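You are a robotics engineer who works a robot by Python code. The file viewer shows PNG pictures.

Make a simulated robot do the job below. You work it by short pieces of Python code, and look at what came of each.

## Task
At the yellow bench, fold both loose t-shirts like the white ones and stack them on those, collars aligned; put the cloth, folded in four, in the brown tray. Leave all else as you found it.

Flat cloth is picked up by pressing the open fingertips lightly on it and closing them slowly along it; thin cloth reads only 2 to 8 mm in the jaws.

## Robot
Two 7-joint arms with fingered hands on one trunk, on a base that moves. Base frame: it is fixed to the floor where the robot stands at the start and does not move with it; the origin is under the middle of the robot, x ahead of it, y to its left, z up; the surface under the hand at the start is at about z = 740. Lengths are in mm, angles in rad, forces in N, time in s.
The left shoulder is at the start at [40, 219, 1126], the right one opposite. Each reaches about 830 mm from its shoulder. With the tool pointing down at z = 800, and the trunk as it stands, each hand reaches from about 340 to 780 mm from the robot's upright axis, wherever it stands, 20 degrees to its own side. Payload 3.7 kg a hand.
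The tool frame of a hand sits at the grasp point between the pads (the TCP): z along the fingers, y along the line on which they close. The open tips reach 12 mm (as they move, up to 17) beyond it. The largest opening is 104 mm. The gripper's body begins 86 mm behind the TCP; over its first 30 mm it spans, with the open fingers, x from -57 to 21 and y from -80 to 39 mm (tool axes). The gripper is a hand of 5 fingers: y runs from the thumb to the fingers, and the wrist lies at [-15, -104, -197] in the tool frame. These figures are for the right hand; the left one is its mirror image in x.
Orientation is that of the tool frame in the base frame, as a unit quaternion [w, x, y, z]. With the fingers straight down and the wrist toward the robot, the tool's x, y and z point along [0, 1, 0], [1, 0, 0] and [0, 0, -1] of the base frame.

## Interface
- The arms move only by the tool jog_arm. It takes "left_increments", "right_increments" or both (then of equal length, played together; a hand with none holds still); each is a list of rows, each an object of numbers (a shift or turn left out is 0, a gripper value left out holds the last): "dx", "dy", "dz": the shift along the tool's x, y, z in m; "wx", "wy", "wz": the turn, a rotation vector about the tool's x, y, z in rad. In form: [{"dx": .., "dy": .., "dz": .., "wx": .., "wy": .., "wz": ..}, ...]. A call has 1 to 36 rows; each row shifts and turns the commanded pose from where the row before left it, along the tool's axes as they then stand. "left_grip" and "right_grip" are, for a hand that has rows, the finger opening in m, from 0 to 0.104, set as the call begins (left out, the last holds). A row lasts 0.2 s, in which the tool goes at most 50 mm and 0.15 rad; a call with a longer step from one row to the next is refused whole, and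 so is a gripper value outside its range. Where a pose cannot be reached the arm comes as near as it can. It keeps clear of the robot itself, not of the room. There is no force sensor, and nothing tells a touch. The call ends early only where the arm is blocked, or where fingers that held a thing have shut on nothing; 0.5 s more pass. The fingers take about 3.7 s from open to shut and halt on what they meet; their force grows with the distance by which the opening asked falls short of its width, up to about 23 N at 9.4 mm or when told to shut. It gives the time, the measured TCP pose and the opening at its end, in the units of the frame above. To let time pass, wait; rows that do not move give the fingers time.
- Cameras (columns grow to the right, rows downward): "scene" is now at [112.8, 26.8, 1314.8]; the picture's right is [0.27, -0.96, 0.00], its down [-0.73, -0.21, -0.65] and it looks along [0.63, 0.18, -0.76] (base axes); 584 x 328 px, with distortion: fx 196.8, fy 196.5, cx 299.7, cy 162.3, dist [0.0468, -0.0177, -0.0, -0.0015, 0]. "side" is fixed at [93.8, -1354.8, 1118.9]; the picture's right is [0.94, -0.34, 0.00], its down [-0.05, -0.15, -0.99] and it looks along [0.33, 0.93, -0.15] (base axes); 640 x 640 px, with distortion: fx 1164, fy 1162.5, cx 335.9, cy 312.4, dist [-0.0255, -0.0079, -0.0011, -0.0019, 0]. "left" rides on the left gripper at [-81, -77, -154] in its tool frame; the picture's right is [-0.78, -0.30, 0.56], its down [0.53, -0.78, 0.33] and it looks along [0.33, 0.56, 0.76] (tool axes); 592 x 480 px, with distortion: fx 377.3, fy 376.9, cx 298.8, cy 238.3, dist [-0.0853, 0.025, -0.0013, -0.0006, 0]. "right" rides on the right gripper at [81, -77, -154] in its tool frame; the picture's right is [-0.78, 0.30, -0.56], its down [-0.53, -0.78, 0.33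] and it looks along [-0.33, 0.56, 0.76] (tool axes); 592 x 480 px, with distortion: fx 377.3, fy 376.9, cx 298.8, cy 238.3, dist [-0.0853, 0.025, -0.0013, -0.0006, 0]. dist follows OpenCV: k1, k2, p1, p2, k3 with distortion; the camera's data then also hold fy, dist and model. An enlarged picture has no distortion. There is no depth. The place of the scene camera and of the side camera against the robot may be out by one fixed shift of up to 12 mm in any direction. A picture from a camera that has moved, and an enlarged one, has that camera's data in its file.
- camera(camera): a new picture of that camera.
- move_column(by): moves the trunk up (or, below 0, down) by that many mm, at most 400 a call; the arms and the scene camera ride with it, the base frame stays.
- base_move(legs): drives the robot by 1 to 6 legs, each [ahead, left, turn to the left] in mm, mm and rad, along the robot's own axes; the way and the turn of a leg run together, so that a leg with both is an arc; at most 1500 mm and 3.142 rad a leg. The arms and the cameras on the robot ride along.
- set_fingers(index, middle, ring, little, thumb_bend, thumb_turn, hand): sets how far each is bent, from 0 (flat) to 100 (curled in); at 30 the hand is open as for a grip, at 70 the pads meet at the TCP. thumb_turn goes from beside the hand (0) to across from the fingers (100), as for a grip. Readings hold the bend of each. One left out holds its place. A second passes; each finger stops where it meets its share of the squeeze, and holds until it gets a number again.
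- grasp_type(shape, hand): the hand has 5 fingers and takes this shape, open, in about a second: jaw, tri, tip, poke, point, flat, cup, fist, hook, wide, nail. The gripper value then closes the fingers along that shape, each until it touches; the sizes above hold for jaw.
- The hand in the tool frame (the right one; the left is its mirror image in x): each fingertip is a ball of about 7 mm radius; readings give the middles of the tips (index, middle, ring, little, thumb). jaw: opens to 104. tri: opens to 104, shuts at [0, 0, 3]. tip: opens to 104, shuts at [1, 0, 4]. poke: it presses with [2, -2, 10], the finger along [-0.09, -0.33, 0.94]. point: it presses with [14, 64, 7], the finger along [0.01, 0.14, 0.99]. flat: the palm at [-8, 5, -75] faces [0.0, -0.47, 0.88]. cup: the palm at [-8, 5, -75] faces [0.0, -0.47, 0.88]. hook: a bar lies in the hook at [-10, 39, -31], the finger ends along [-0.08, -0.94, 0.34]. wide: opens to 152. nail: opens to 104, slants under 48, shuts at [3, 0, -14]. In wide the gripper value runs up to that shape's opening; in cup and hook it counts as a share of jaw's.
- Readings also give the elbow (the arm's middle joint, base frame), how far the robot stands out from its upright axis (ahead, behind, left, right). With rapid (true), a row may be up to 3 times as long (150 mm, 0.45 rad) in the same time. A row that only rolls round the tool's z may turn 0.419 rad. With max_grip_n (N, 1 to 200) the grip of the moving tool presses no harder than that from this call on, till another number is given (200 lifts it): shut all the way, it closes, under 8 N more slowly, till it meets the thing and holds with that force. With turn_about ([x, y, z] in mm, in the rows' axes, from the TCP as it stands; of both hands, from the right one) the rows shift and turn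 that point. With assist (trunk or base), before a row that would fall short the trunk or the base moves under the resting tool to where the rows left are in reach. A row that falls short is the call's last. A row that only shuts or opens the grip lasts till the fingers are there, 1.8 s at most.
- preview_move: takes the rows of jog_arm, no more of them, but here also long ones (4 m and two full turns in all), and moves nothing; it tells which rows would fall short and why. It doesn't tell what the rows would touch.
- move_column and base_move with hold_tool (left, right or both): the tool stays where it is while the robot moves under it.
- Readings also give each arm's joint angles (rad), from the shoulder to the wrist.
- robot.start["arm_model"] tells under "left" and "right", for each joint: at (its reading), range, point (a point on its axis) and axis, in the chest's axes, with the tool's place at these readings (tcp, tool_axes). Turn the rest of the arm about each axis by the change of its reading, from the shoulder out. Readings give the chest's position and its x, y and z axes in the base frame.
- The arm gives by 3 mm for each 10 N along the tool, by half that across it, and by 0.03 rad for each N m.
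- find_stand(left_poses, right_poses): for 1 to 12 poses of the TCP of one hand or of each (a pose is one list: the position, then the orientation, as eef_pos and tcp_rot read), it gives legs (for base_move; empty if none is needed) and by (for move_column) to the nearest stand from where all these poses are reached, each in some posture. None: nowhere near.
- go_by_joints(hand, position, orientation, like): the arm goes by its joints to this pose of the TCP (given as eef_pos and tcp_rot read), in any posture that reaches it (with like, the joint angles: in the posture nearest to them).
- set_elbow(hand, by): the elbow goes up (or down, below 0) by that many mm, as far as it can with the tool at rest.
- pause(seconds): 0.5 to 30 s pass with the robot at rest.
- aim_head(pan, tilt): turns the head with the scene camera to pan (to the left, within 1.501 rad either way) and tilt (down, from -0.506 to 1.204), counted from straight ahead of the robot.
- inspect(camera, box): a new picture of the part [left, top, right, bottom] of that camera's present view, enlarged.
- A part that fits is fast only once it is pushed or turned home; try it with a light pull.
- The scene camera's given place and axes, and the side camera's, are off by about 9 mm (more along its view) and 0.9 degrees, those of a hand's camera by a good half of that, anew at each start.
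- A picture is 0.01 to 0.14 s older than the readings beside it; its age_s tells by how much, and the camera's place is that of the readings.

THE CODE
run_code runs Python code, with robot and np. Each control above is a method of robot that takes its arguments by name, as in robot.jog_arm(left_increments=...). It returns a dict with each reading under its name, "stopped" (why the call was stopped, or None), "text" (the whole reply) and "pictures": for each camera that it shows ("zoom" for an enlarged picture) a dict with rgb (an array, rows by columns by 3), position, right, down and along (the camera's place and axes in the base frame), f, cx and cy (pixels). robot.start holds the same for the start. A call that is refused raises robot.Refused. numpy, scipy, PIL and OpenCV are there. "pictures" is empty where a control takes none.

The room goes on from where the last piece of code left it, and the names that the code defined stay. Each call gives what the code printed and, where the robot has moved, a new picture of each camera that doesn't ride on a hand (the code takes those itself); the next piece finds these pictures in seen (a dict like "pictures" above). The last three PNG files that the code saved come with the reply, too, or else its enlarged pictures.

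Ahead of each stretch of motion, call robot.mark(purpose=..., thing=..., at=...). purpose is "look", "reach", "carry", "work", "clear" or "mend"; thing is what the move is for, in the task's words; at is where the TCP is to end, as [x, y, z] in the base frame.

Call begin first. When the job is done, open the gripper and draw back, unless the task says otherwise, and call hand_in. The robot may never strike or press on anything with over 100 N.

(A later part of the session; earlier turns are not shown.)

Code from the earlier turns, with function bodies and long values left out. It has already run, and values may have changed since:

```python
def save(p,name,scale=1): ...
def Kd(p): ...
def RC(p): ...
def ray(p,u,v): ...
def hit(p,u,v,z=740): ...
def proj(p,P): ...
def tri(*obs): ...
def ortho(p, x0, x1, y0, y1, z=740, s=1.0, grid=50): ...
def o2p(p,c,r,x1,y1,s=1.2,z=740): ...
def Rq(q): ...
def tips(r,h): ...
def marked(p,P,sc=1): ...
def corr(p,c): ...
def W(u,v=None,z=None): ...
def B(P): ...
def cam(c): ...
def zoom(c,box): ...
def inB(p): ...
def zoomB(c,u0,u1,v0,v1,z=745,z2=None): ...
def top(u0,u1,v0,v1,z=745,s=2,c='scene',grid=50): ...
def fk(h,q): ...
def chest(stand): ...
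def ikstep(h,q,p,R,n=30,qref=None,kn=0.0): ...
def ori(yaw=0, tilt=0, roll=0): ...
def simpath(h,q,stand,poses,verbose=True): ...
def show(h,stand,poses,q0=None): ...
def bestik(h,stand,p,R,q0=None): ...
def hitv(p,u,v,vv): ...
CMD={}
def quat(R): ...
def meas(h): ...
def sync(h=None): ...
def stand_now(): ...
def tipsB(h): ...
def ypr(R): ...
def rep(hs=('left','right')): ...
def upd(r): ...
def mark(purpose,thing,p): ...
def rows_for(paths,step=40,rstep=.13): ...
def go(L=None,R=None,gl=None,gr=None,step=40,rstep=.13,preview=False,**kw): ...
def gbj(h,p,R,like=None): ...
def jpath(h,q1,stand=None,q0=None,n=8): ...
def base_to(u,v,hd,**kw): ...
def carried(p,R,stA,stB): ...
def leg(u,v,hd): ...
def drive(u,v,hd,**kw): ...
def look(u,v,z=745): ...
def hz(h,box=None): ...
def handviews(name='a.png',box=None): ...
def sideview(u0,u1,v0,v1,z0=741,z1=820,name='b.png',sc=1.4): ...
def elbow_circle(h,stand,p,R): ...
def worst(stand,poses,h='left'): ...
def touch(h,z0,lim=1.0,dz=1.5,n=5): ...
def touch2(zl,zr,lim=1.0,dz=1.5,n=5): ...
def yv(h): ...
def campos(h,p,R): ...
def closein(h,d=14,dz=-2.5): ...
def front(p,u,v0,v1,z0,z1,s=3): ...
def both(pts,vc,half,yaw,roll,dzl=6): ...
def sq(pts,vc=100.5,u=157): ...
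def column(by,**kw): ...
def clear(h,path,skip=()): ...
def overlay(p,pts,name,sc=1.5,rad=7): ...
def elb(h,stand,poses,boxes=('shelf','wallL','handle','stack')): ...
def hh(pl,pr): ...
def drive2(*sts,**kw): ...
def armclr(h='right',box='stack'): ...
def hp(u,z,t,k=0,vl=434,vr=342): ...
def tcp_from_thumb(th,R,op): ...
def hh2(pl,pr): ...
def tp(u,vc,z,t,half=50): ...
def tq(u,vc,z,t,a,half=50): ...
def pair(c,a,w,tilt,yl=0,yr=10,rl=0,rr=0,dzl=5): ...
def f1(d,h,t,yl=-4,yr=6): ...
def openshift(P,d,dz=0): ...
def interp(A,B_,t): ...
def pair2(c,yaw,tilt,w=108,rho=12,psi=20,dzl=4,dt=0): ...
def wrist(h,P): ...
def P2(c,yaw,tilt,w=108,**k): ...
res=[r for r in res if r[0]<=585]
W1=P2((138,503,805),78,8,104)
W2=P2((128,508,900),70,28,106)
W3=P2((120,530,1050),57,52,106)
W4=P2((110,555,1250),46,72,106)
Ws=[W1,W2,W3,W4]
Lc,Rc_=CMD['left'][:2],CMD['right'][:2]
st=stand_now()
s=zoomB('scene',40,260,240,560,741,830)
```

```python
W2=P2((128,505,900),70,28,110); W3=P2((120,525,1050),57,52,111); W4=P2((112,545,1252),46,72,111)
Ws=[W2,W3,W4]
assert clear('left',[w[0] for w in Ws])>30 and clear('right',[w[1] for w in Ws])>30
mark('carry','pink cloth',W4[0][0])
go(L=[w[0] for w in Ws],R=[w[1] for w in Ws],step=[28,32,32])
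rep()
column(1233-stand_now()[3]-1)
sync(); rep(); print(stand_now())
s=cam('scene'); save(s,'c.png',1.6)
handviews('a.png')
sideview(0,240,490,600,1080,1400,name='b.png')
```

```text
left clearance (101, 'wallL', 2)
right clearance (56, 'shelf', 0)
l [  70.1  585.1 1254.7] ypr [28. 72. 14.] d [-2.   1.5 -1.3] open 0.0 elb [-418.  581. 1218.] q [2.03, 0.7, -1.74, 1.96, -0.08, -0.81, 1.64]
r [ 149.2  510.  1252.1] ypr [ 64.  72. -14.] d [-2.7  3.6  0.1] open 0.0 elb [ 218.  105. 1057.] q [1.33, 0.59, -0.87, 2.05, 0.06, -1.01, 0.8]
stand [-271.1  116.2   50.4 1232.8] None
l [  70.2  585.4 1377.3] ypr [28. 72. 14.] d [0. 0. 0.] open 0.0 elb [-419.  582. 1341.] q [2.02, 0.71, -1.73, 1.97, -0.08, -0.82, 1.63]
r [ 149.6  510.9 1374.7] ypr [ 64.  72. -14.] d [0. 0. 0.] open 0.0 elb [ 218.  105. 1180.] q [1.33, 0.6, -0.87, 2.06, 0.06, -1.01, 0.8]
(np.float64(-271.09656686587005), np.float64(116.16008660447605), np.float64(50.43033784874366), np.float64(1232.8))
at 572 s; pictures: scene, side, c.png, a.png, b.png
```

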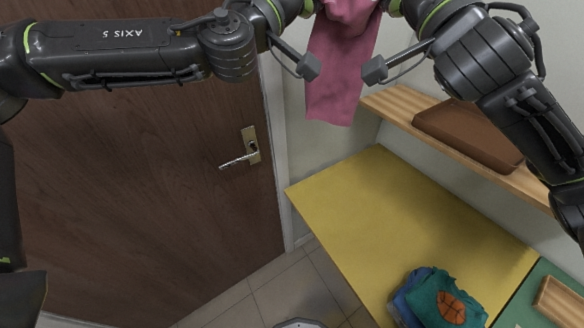

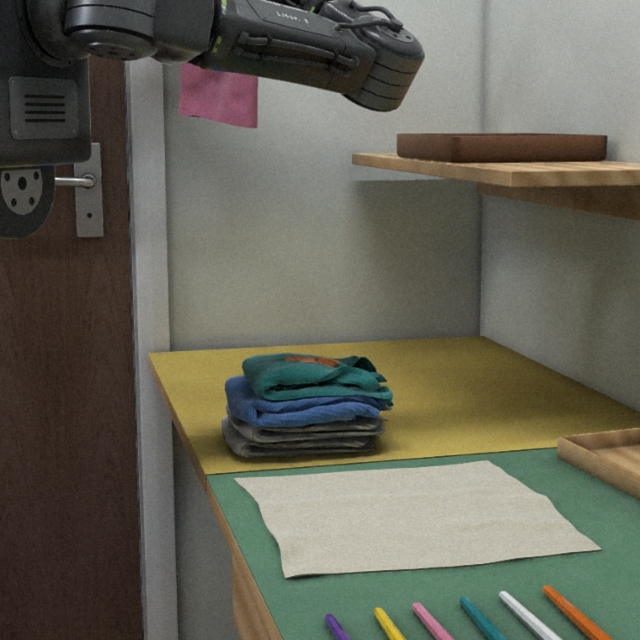

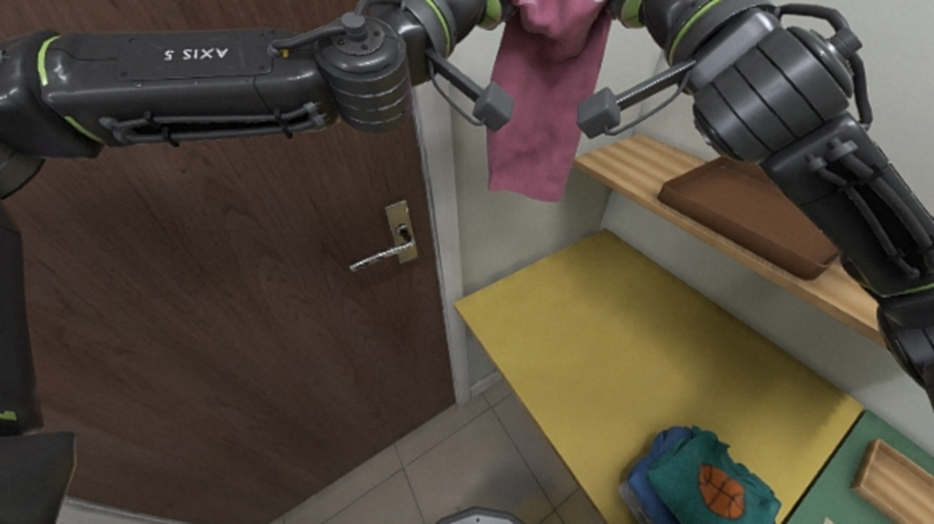

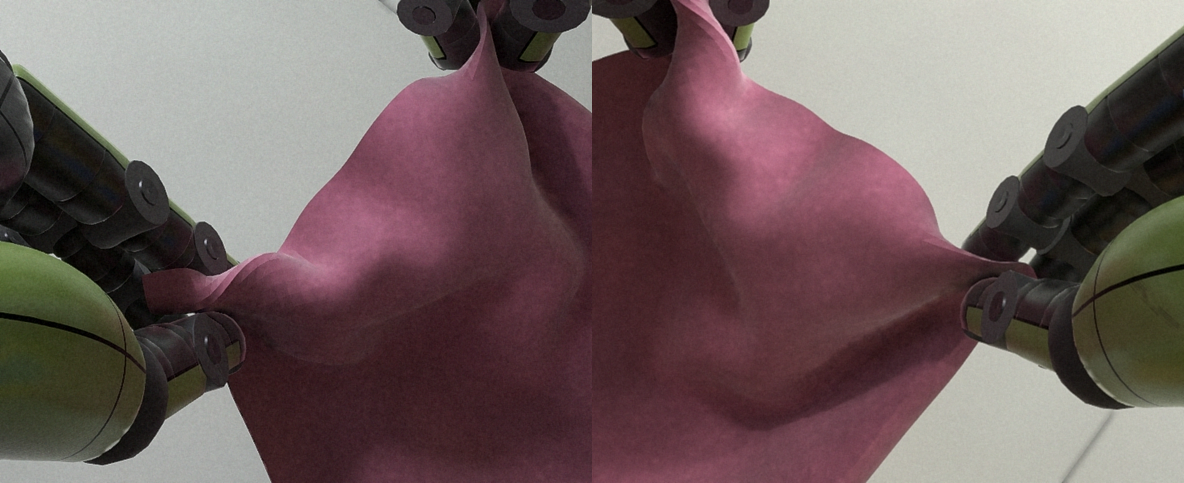

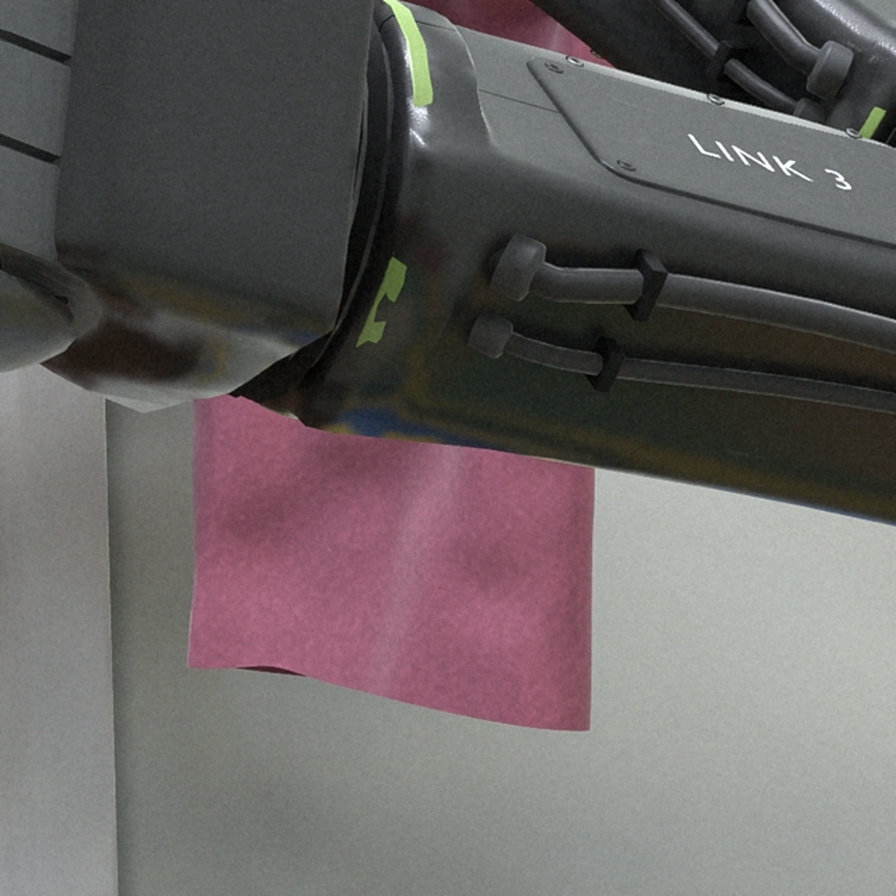

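```python
sv=sideview(0,240,490,600,1080,1400,name='b.png')
s=zoomB('scene',40,190,480,620,1090,1250); save(s,'a.png',1.3)
print(hitv(sv,189/1.4,667/1.4,597),hitv(sv,590/1.4,730/1.4,500))
st0=stand_now(); st1=(-183,50,18,st0[3])
for t in np.linspace(0,1,5):
    st=tuple(np.array(st0)*(1-t)+np.array(st1)*t)
    L=carried(*CMD['left'][:2],st0,st); Rr=carried(*CMD['right'][:2],st0,st)
    e=carried(np.array([218,105,1180.]),np.eye(3),st0,st)[0]; e2=carried(np.array([-419,582,1341.]),np.eye(3),st0,st)[0]
    print(np.round(st), np.round(L[0]), np.round(Rr[0]), np.round(e), np.round(e2))
```

```text
[  47.9  597.  1123.5] [ 151.   500.  1105.5]
[-271.  116.   50. 1233.] [  70.  585. 1377.] [ 150.  511. 1375.] [ 218.  105. 1180.] [-419.  582. 1341.]
[-249.  100.   42. 1233.] [ 155.  516. 1377.] [ 223.  431. 1375.] [ 234.   20. 1180.] [-330.  582. 1341.]
[-227.   83.   34. 1233.] [ 232.  438. 1377.] [ 287.  345. 1375.] [ 239.  -64. 1180.] [-239.  572. 1341.]
[-205.   67.   26. 1233.] [ 299.  354. 1377.] [ 341.  253. 1375.] [ 236. -145. 1180.] [-148.  552. 1341.]
[-183.   50.   18. 1233.] [ 357.  263. 1377.] [ 384.  158. 1375.] [ 224. -222. 1180.] [ -58.  523. 1341.]
at 572 s; pictures: b.png, a.png
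```

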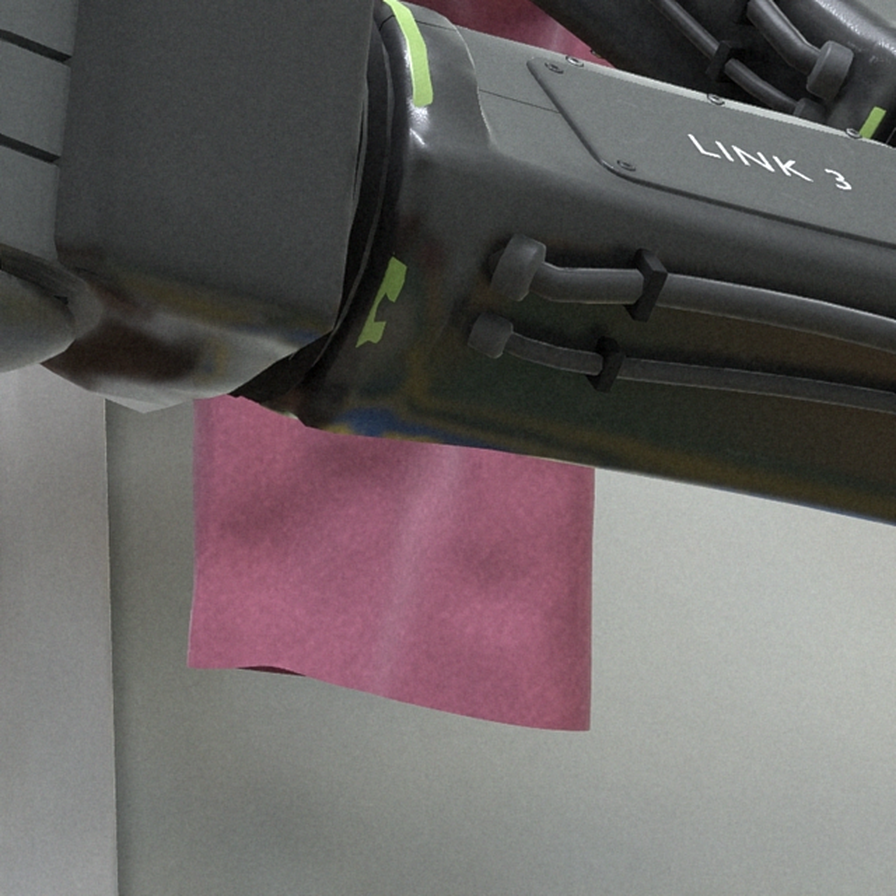

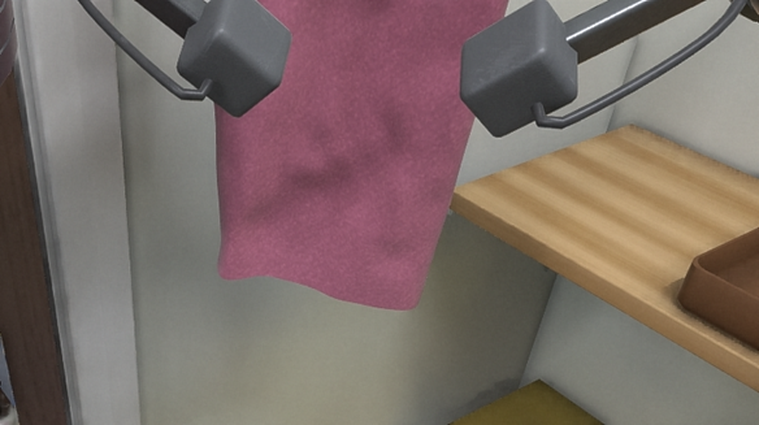

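```python
mark('carry','pink cloth',[357,263,1377])
drive(-183,50,18)
look(470,339,1130)
sync(); rep(); print(stand_now())
s=zoomB('scene',340,580,190,480,1066,1110); save(s,'a.png',1.6)
sideview(330,600,200,470,1050,1250,name='b.png')
```

```text
stand [-182.2   53.    18.5 1232.5] None [600.0, 290.0, 480.0, 460.0]
l [ 355.5  270.5 1378.1] ypr [-4. 72. 14.] d [0. 0. 0.] open 0.0 elb [ -61.  526. 1342.] q [2.03, 0.71, -1.73, 1.97, -0.08, -0.82, 1.63]
r [ 383.7  165.5 1375.2] ypr [ 32.  72. -14.] d [0. 0. 0.] open 0.0 elb [ 227. -214. 1181.] q [1.33, 0.6, -0.87, 2.06, 0.06, -1.01, 0.8]
(np.float64(-182.3493625003101), np.float64(53.2917025207609), np.float64(18.51658865995681), np.float64(1232.5))
at 577 s; pictures: scene, side, a.png, b.png
```

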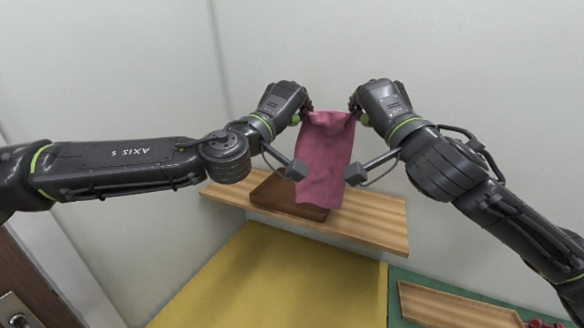

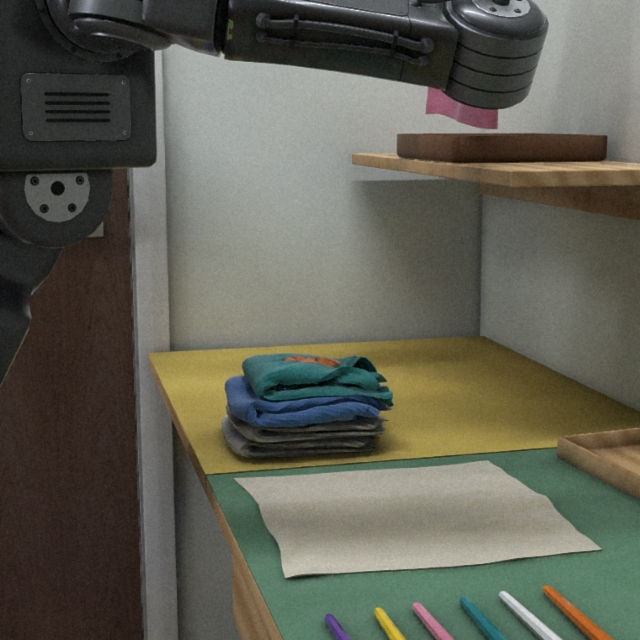

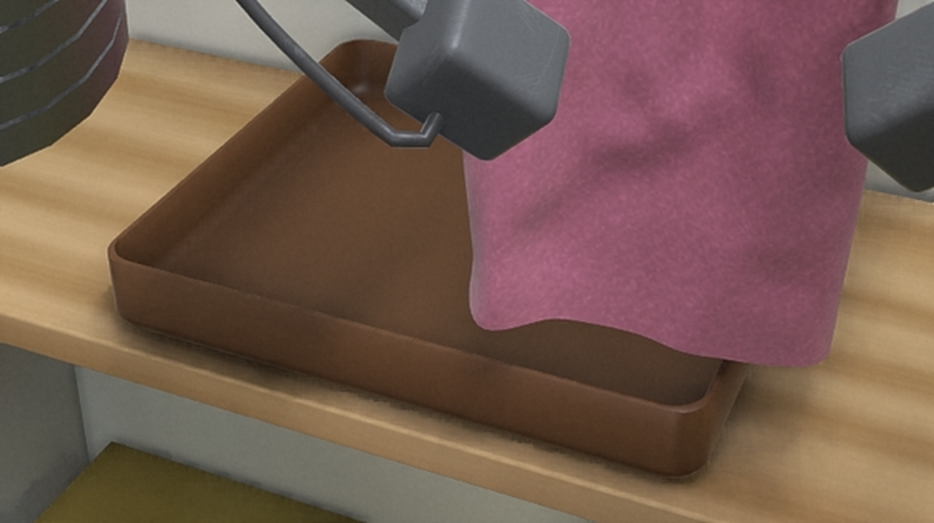

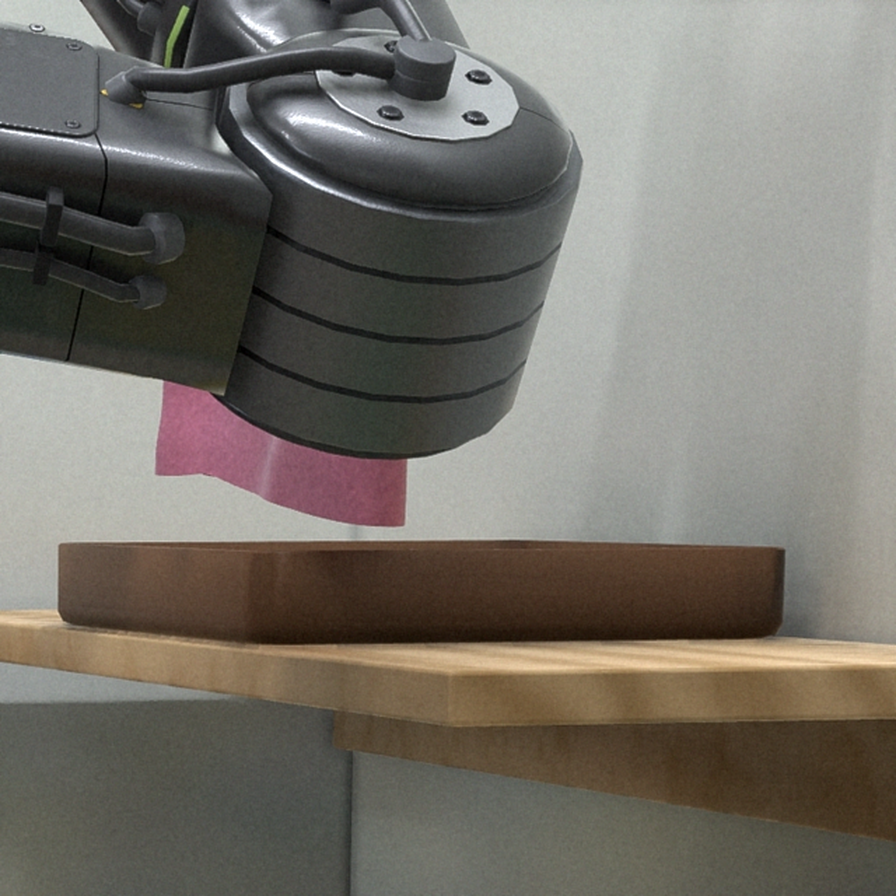

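```python
sv=sideview(330,600,200,470,1050,1250,name='b.png')
s=zoomB('scene',340,580,140,480,1066,1150)
save(ortho(s,330,600,170,500,z=1097,s=3,grid=20),'a.png'); save(s,'c.png',1.6)
print(hitv(sv,156/1.4,475/1.4,282),hitv(sv,405/1.4,526/1.4,150))
print('tray',hitv(sv,255/1.4,552/1.4,214),hitv(sv,785/1.4,549/1.4,222),hitv(sv,58/1.4,544/1.4,455),hitv(sv,255/1.4,643/1.4,216))
def P3(c,yaw,tilt,sk,w=111):
    L_,R_=P2(c,yaw,tilt,w); return (L_[0]+np.array(sk)/2,L_[1]),(R_[0]-np.array(sk)/2,R_[1])
K=[P3((450,300,1378),9,72,(0,0,-8)),P3((532,343,1368),4,72,(0,0,-13)),P3((528,342,1332),4,70,(0,0,-13)),P3((478,339,1308),4,68,(2,0,-12)),P3((420,335,1250),4,62,(2,0,-11)),P3((375,332,1168),4,55,(2,0,-10)),P3((440,336,1130),4,42,(-4,0,-5)),P3((497,340,1088),4,30,(-9,0,0))]
st=stand_now()
print(clear('left',[k[0] for k in K]),clear('right',[k[1] for k in K]),[hh(*k) for k in K])
print(worst(st,[k[0] for k in K]),worst(st,[k[1] for k in K],h='right'))
print(elb('right',st,[k[1] for k in K],boxes=('shelf','tray')))
go(L=[k[0] for k in K],R=[k[1] for k in K],step=30,preview=True)
```

```text
[ 336.6  282.  1125. ] [ 386.   150.  1106.5]
tray [ 352.8  214.  1096.6] [ 571.6  222.  1097. ] [ 350.8  455.  1096.8] [ 354.1  216.  1063.1]
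left clearance (12, 'tray', 7)
right clearance (8, 'tray', 7)
12 8 [13, 14, 14, 13, 13, 13, 13, 14]
[(528, 478), (466, 581), (478, 572), (523, 523), (556, 465), (571, 426), (541, 494), (487, 564)] [(165, 456), (141, 542), (147, 532), (166, 488), (174, 440), (173, 410), (171, 467), (148, 531)]
[('shelf', 160, 456), ('shelf', 175, 542), ('shelf', 165, 532), ('shelf', 159, 488), ('shelf', 164, 440), ('shelf', 175, 410), ('shelf', 171, 467), ('shelf', 161, 531)]
26 rows: every row is in reach
at 578 s; pictures: scene, side, b.png, a.png, c.png
```

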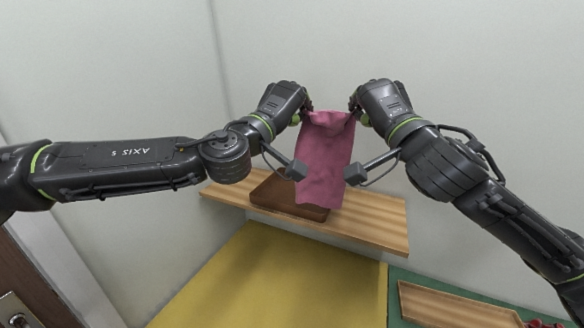

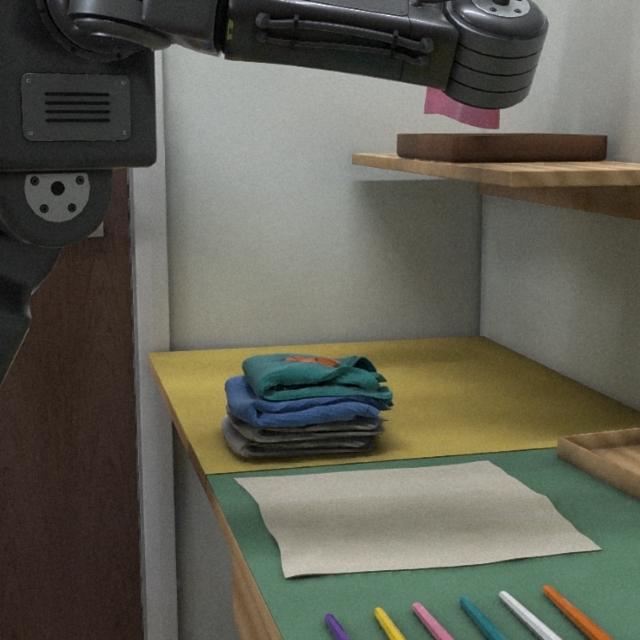

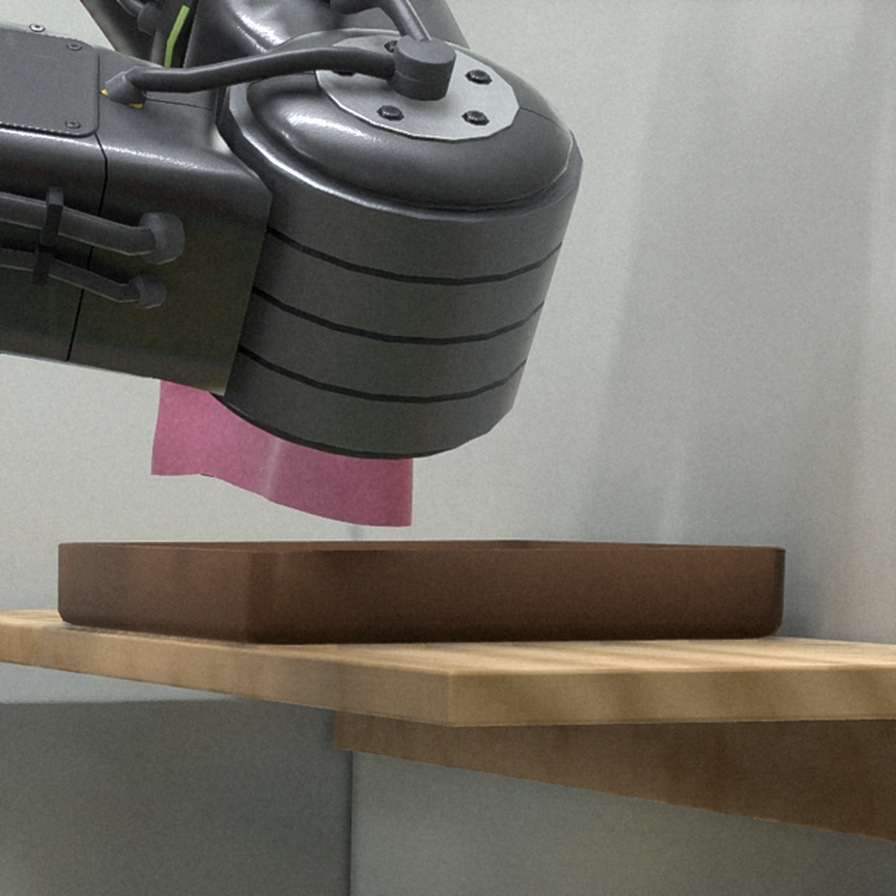

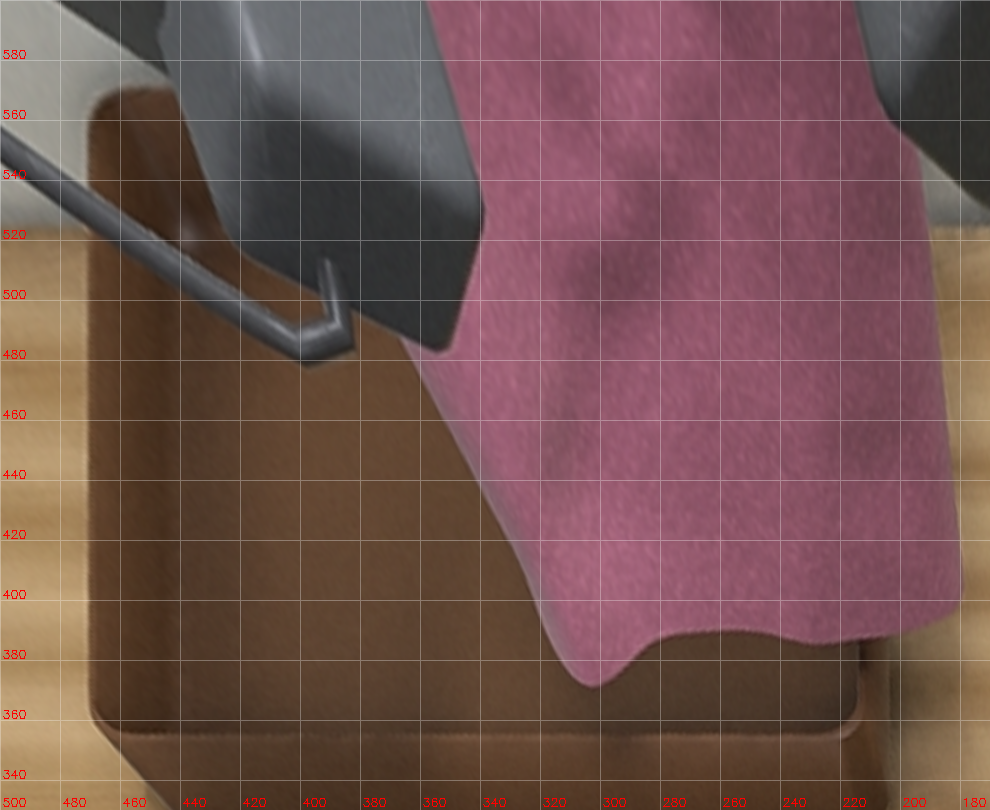

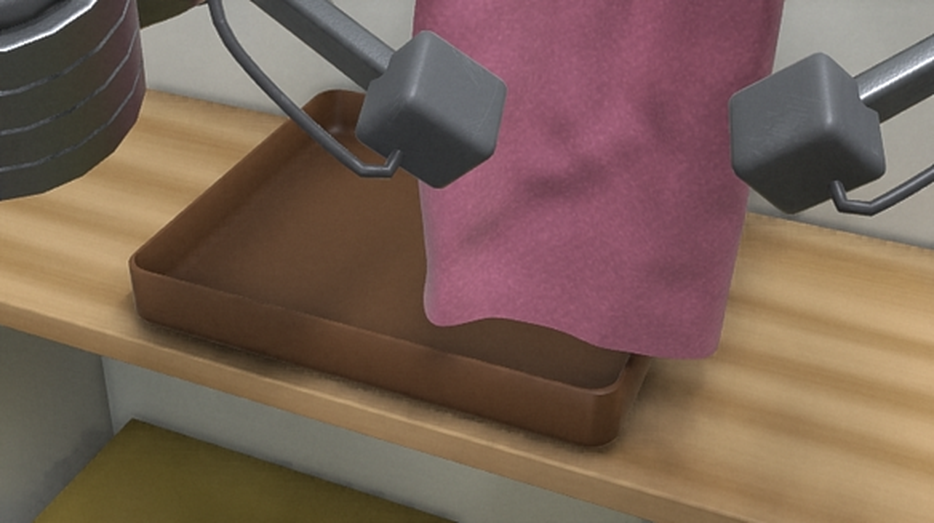

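```python
K=[P3((455,305,1380),8,72,(0,0,-8)),P3((528,341,1372),3,72,(0,0,-14)),P3((538,343,1346),3,71,(2,0,-16))]
print(worst(stand_now(),[k[0] for k in K]))
assert clear('left',[k[0] for k in K])>15 and clear('right',[k[1] for k in K])>15
mark('carry','pink cloth',K[-1][0][0])
go(L=[k[0] for k in K],R=[k[1] for k in K],step=[22,18,10])
rep()
sv=sideview(400,600,250,430,1050,1220,name='b.png')
s=zoomB('scene',340,580,200,480,1066,1150); save(s,'c.png',1.6)
```

```text
[(526, 488), (467, 581), (458, 588)]
left clearance (51, 'wallB', 2)
right clearance (46, 'wallB', 2)
l [ 537.6  398.1 1341. ] ypr [-15.  71.  14.] d [ 1.5 -0.3 -1. ] open 0.0 elb [  48.  447. 1223.] q [1.5, 0.31, -0.91, 0.72, -0.6, 0.36, 1.48]
r [ 540.4  288.7 1353.7] ypr [ 21.  71. -14.] d [ 0.5  1.1 -0.3] open 0.0 elb [ 225.  -54. 1199.] q [1.43, 0.09, -0.93, 1.12, -0.36, -0.72, 0.93]
at 582 s; pictures: scene, side, b.png, c.png
```

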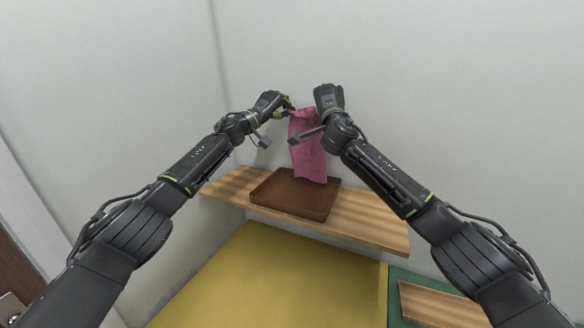

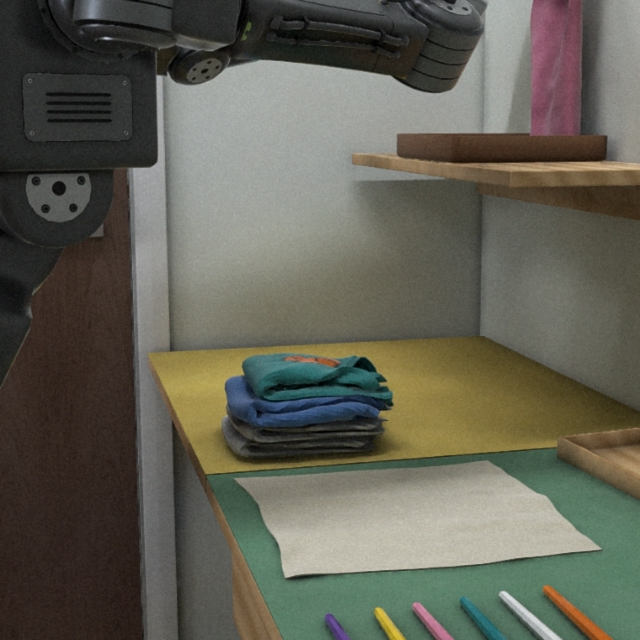

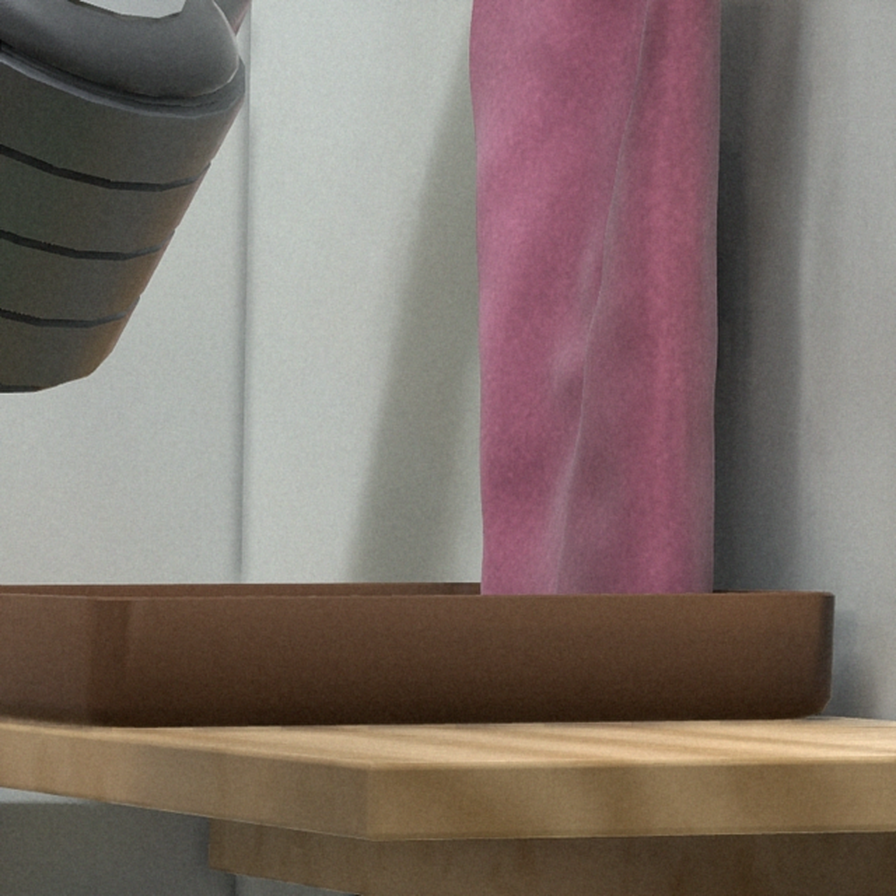

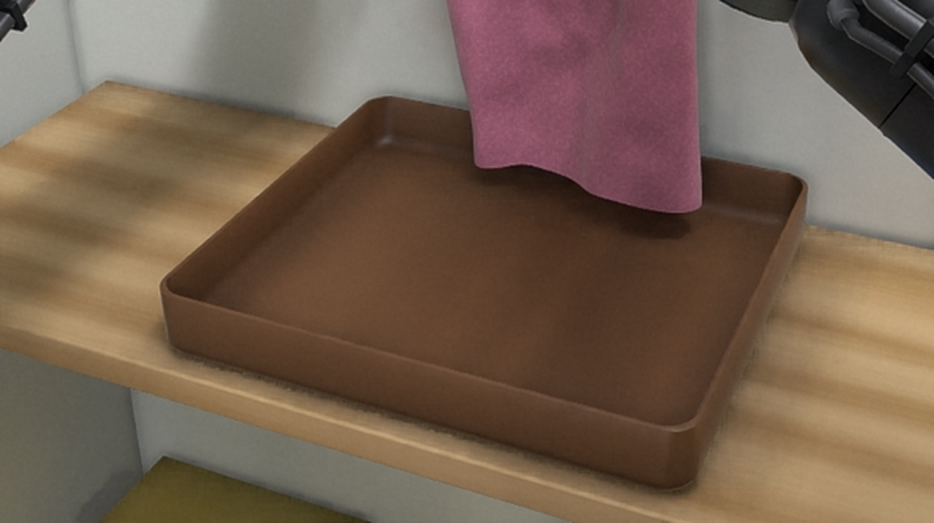

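```python
print(tri((s,478/1.6,168/1.6),(sv,484/1.4,660/1.4)), tri((s,701/1.6,208/1.6),(sv,712/1.4,660/1.4)))
for z in (1075,1085,1095): print(z,hit(s,478/1.6,168/1.6,z),hit(s,701/1.6,208/1.6,z), hitv(sv,484/1.4,600/1.4,hit(s,478/1.6,168/1.6,z)[1])[0],hitv(sv,712/1.4,600/1.4,hit(s,701/1.6,208/1.6,z)[1])[0])
```

```text
(array([ 543.2,  392.7, 1076.2]), [np.float64(1.2878938846909103), np.float64(1.287893884690894)]) (array([ 555.2,  265.8, 1076.5]), [np.float64(2.0274143094679897), np.float64(2.0274143094681323)])
1075 [ 547.4  394.  1075. ] [ 554.   266.3 1075. ] 542.3463771191555 556.2125026745261
1085 [ 531.7  386.5 1085. ] [ 538.1  262.  1085. ] 539.0313279818915 554.1482618504583
1095 [ 516.  379. 1095.] [ 522.2  257.8 1095. ] 535.7162788446278 552.0840210263908
at 582 s; pictures: none, as the robot has not moved
```

```python
K=[P3((528,341,1336),3,70,(1,0,-15)),P3((497,339,1324),3,68,(0,0,-14)),P3((455,336,1283),3,64,(0,0,-13)),P3((412,333,1225),3,58,(0,0,-12)),P3((381,331,1165),3,52,(0,0,-11))]
assert clear('left',[k[0] for k in K])>15 and clear('right',[k[1] for k in K])>15
mark('work','pink cloth',K[-1][0][0])
go(L=[k[0] for k in K],R=[k[1] for k in K],step=[10,14,18,18,18])
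rep()
sv=sideview(340,580,250,430,1050,1220,name='b.png')
s=zoomB('scene',340,580,200,480,1066,1170); save(s,'c.png',1.6)
pl=inB(cam('left')); pr=inB(cam('right'))
save(np.hstack([pl['rgb'],pr['rgb']]),'a.png',1.3)
```

```text
left clearance (53, 'wallB', 0)
right clearance (48, 'wallB', 0)
l [ 377.6  387.3 1163.1] ypr [-18.  53.   7.] d [-0.5  0.9 -0.4] open 0.0 elb [-104.  569. 1221.] q [1.51, 0.94, -1.59, 1.7, -0.53, -0.13, 1.92]
r [ 382.6  276.7 1171.1] ypr [25. 53. -8.] d [-1.3  1.1  0.6] open 0.0 elb [ 197.  -91. 1084.] q [1.04, 0.18, -1.04, 1.8, -0.32, -1.3, 0.94]
at 586 s; pictures: scene, side, b.png, c.png, a.png
```

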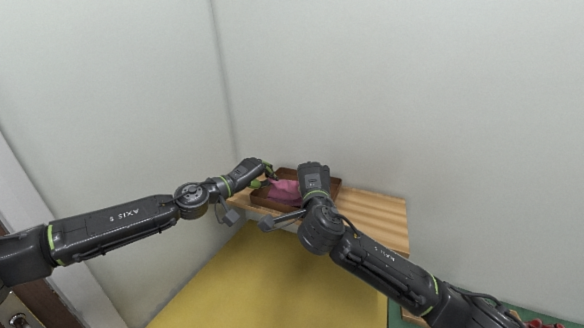

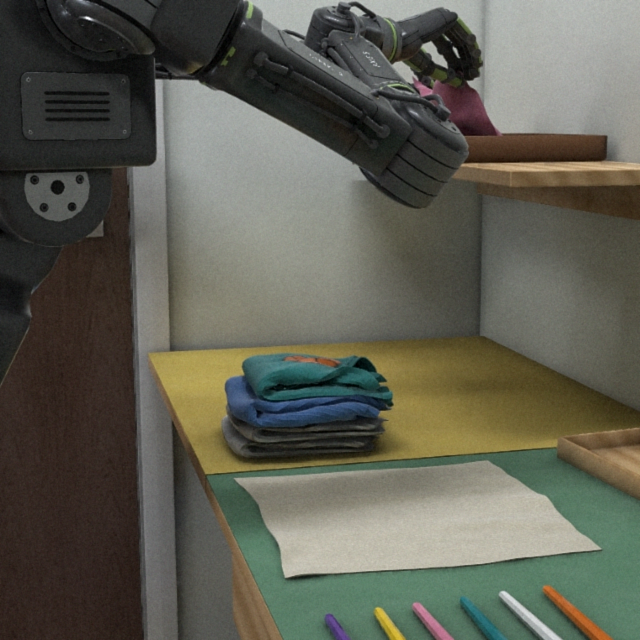

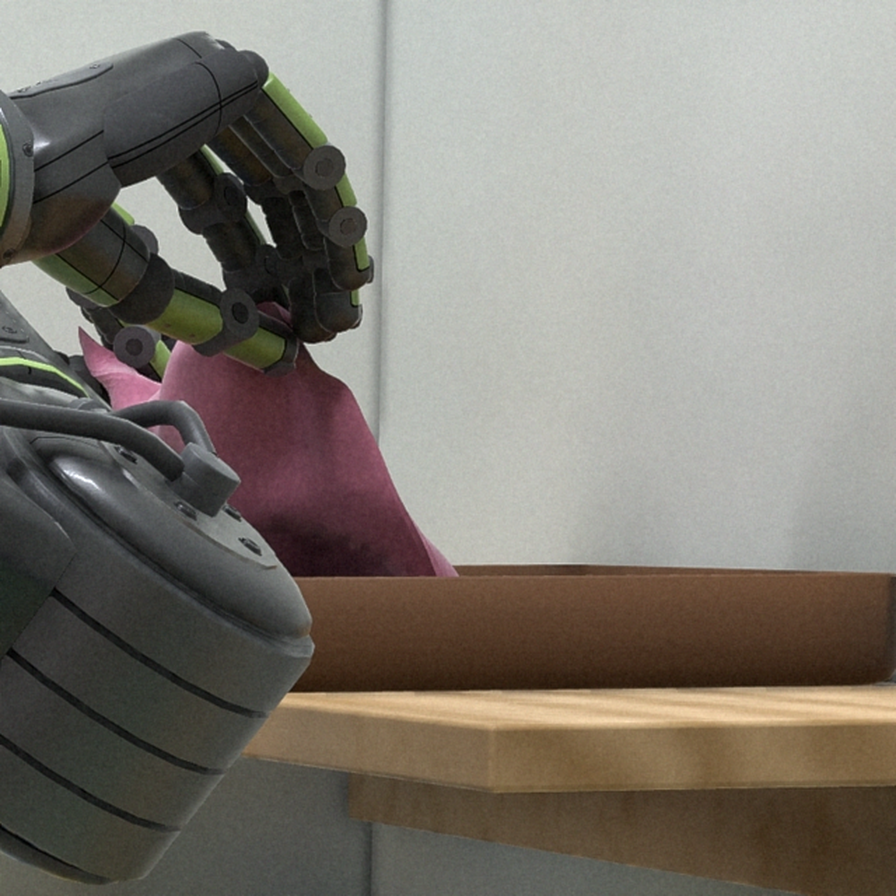

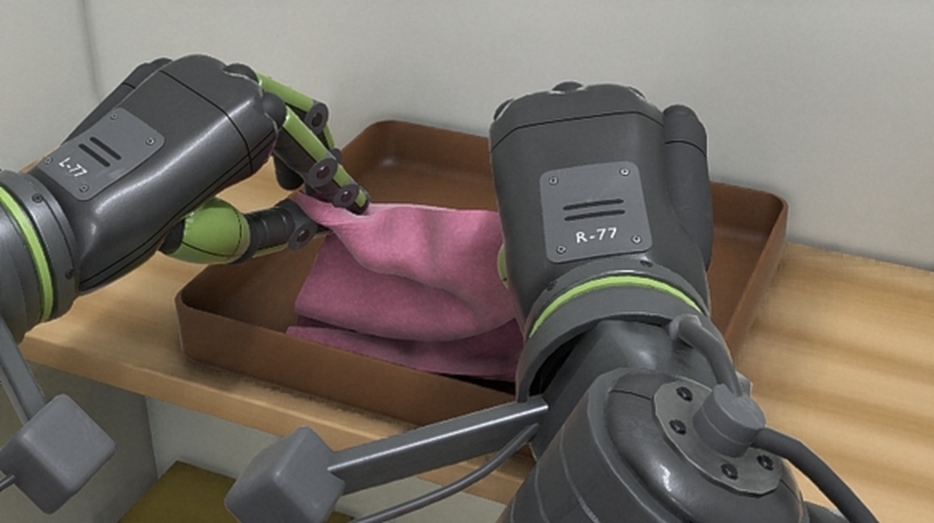

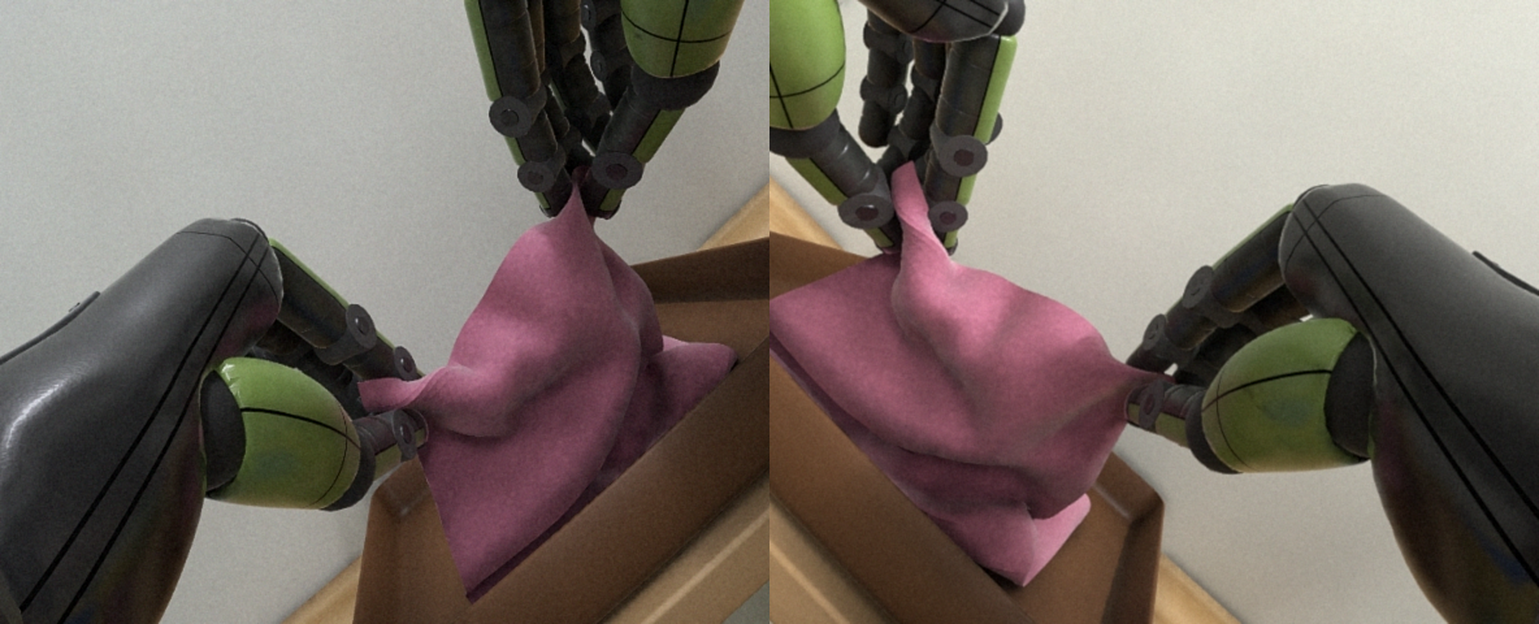

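```python
a=zoomB('left',350,450,250,410,1066,1170); save(a,'a.png',1.5)
b=zoomB('right',350,450,250,410,1066,1170); save(b,'b.png',1.5)
c=zoomB('scene',350,430,300,410,1070,1165); save(c,'c.png',1.6)
print(a['position'],b['position'],c['position'])
print(tri((pl,737/1.3,352/1.3),(pr,1025/1.3-592,585/1.3)), tri((pl,662/1.3,337/1.3),(pr,1088/1.3-592,495/1.3)))
```

```text
[ 197.2  361.  1187.2] [ 196.9  282.  1188.5] [ -62.2  102.9 1462.6]
(array([ 403.4,  264. , 1073.1]), [np.float64(3.679190491232347), np.float64(3.6791904912324203)]) (array([ 452.8,  267.4, 1091.8]), [np.float64(6.49006783697055), np.float64(6.490067836970863)])
at 586 s; pictures: a.png, b.png, c.png
```

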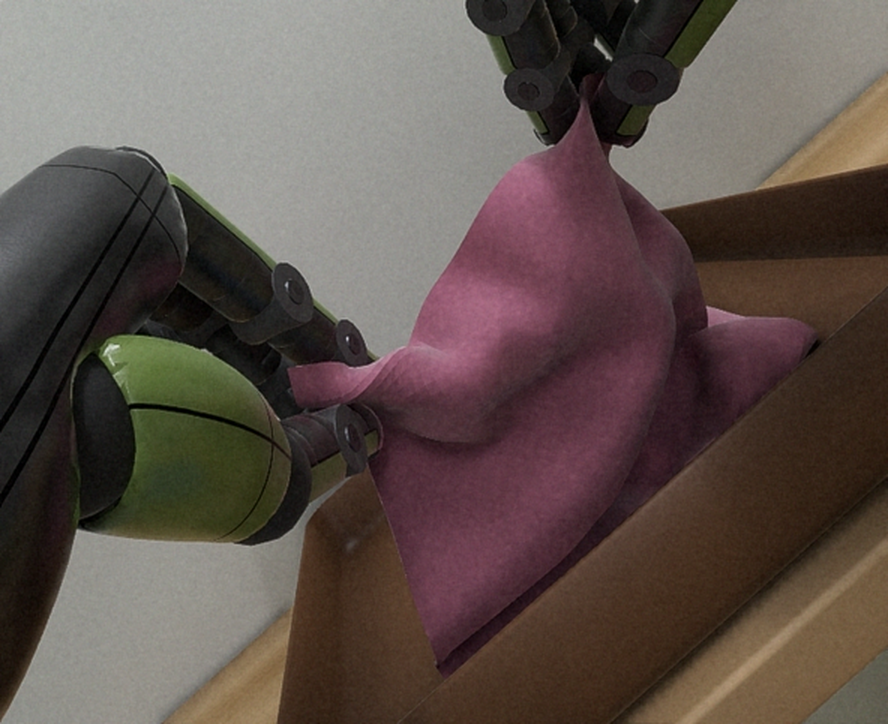

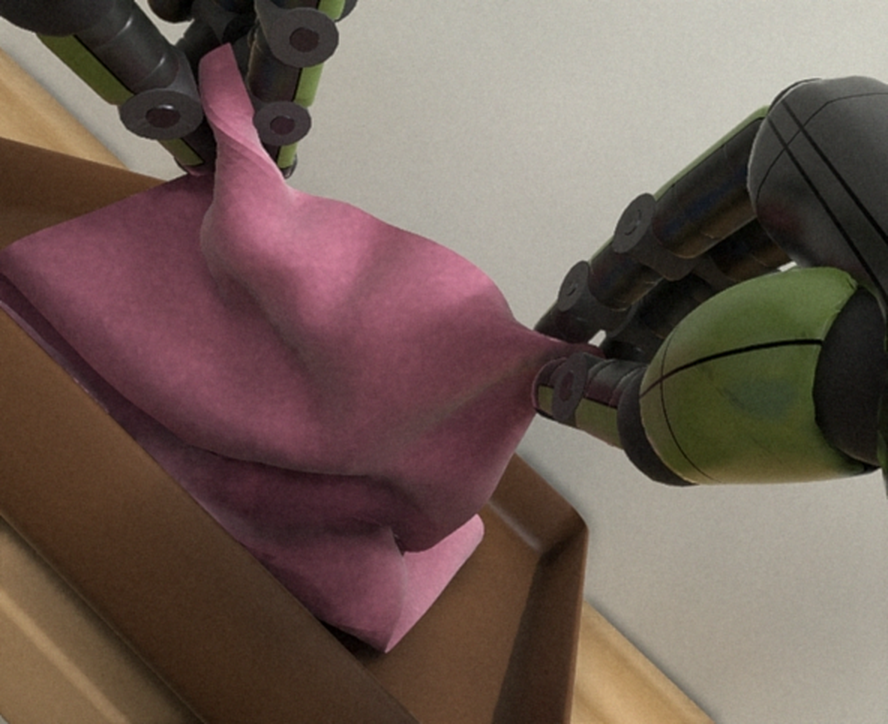

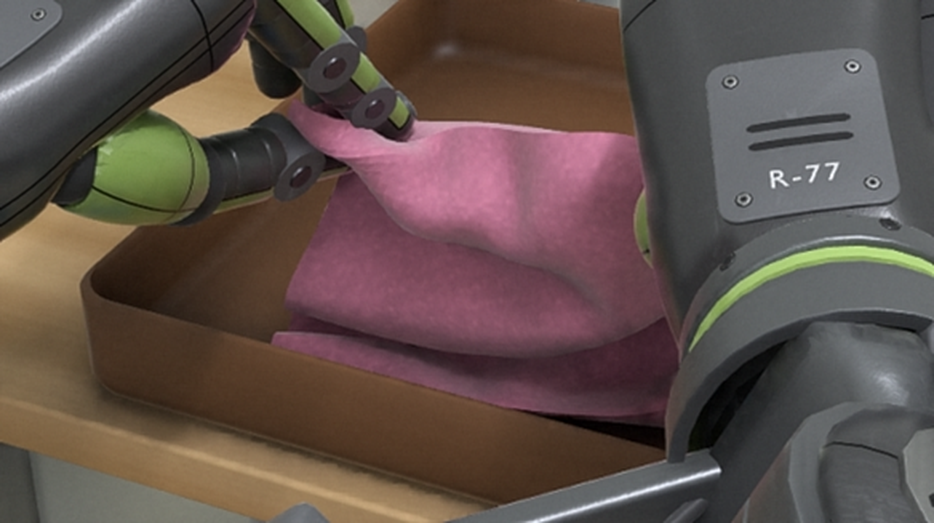

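```python
K=[P3((425,334,1245),3,60,(0,0,-12)),P3((490,340,1320),3,68,(0,0,-13)),P3((538,345,1350),3,71,(2,0,-13))]
assert clear('left',[k[0] for k in K])>15 and clear('right',[k[1] for k in K])>15
mark('mend','pink cloth',K[-1][0][0])
go(L=[k[0] for k in K],R=[k[1] for k in K],step=[24,22,12])
rep()
sv=sideview(400,600,250,430,1050,1380,name='b.png')
s=zoomB('scene',440,580,220,450,1066,1250); save(s,'c.png',1.6)
```

```text
left clearance (51, 'wallB', 2)
right clearance (46, 'wallB', 2)
l [ 536.1  398.7 1347.7] ypr [-15.  71.  14.] d [ 0.  -1.7  0.2] open 0.0 elb [  48.  447. 1226.] q [1.51, 0.31, -0.89, 0.72, -0.69, 0.36, 1.56]
r [ 540.   288.6 1356.6] ypr [ 21.  71. -14.] d [ 0.1 -0.9  0.1] open 0.0 elb [ 225.  -54. 1203.] q [1.44, 0.09, -0.95, 1.12, -0.35, -0.72, 0.94]
at 591 s; pictures: scene, side, b.png, c.png
```

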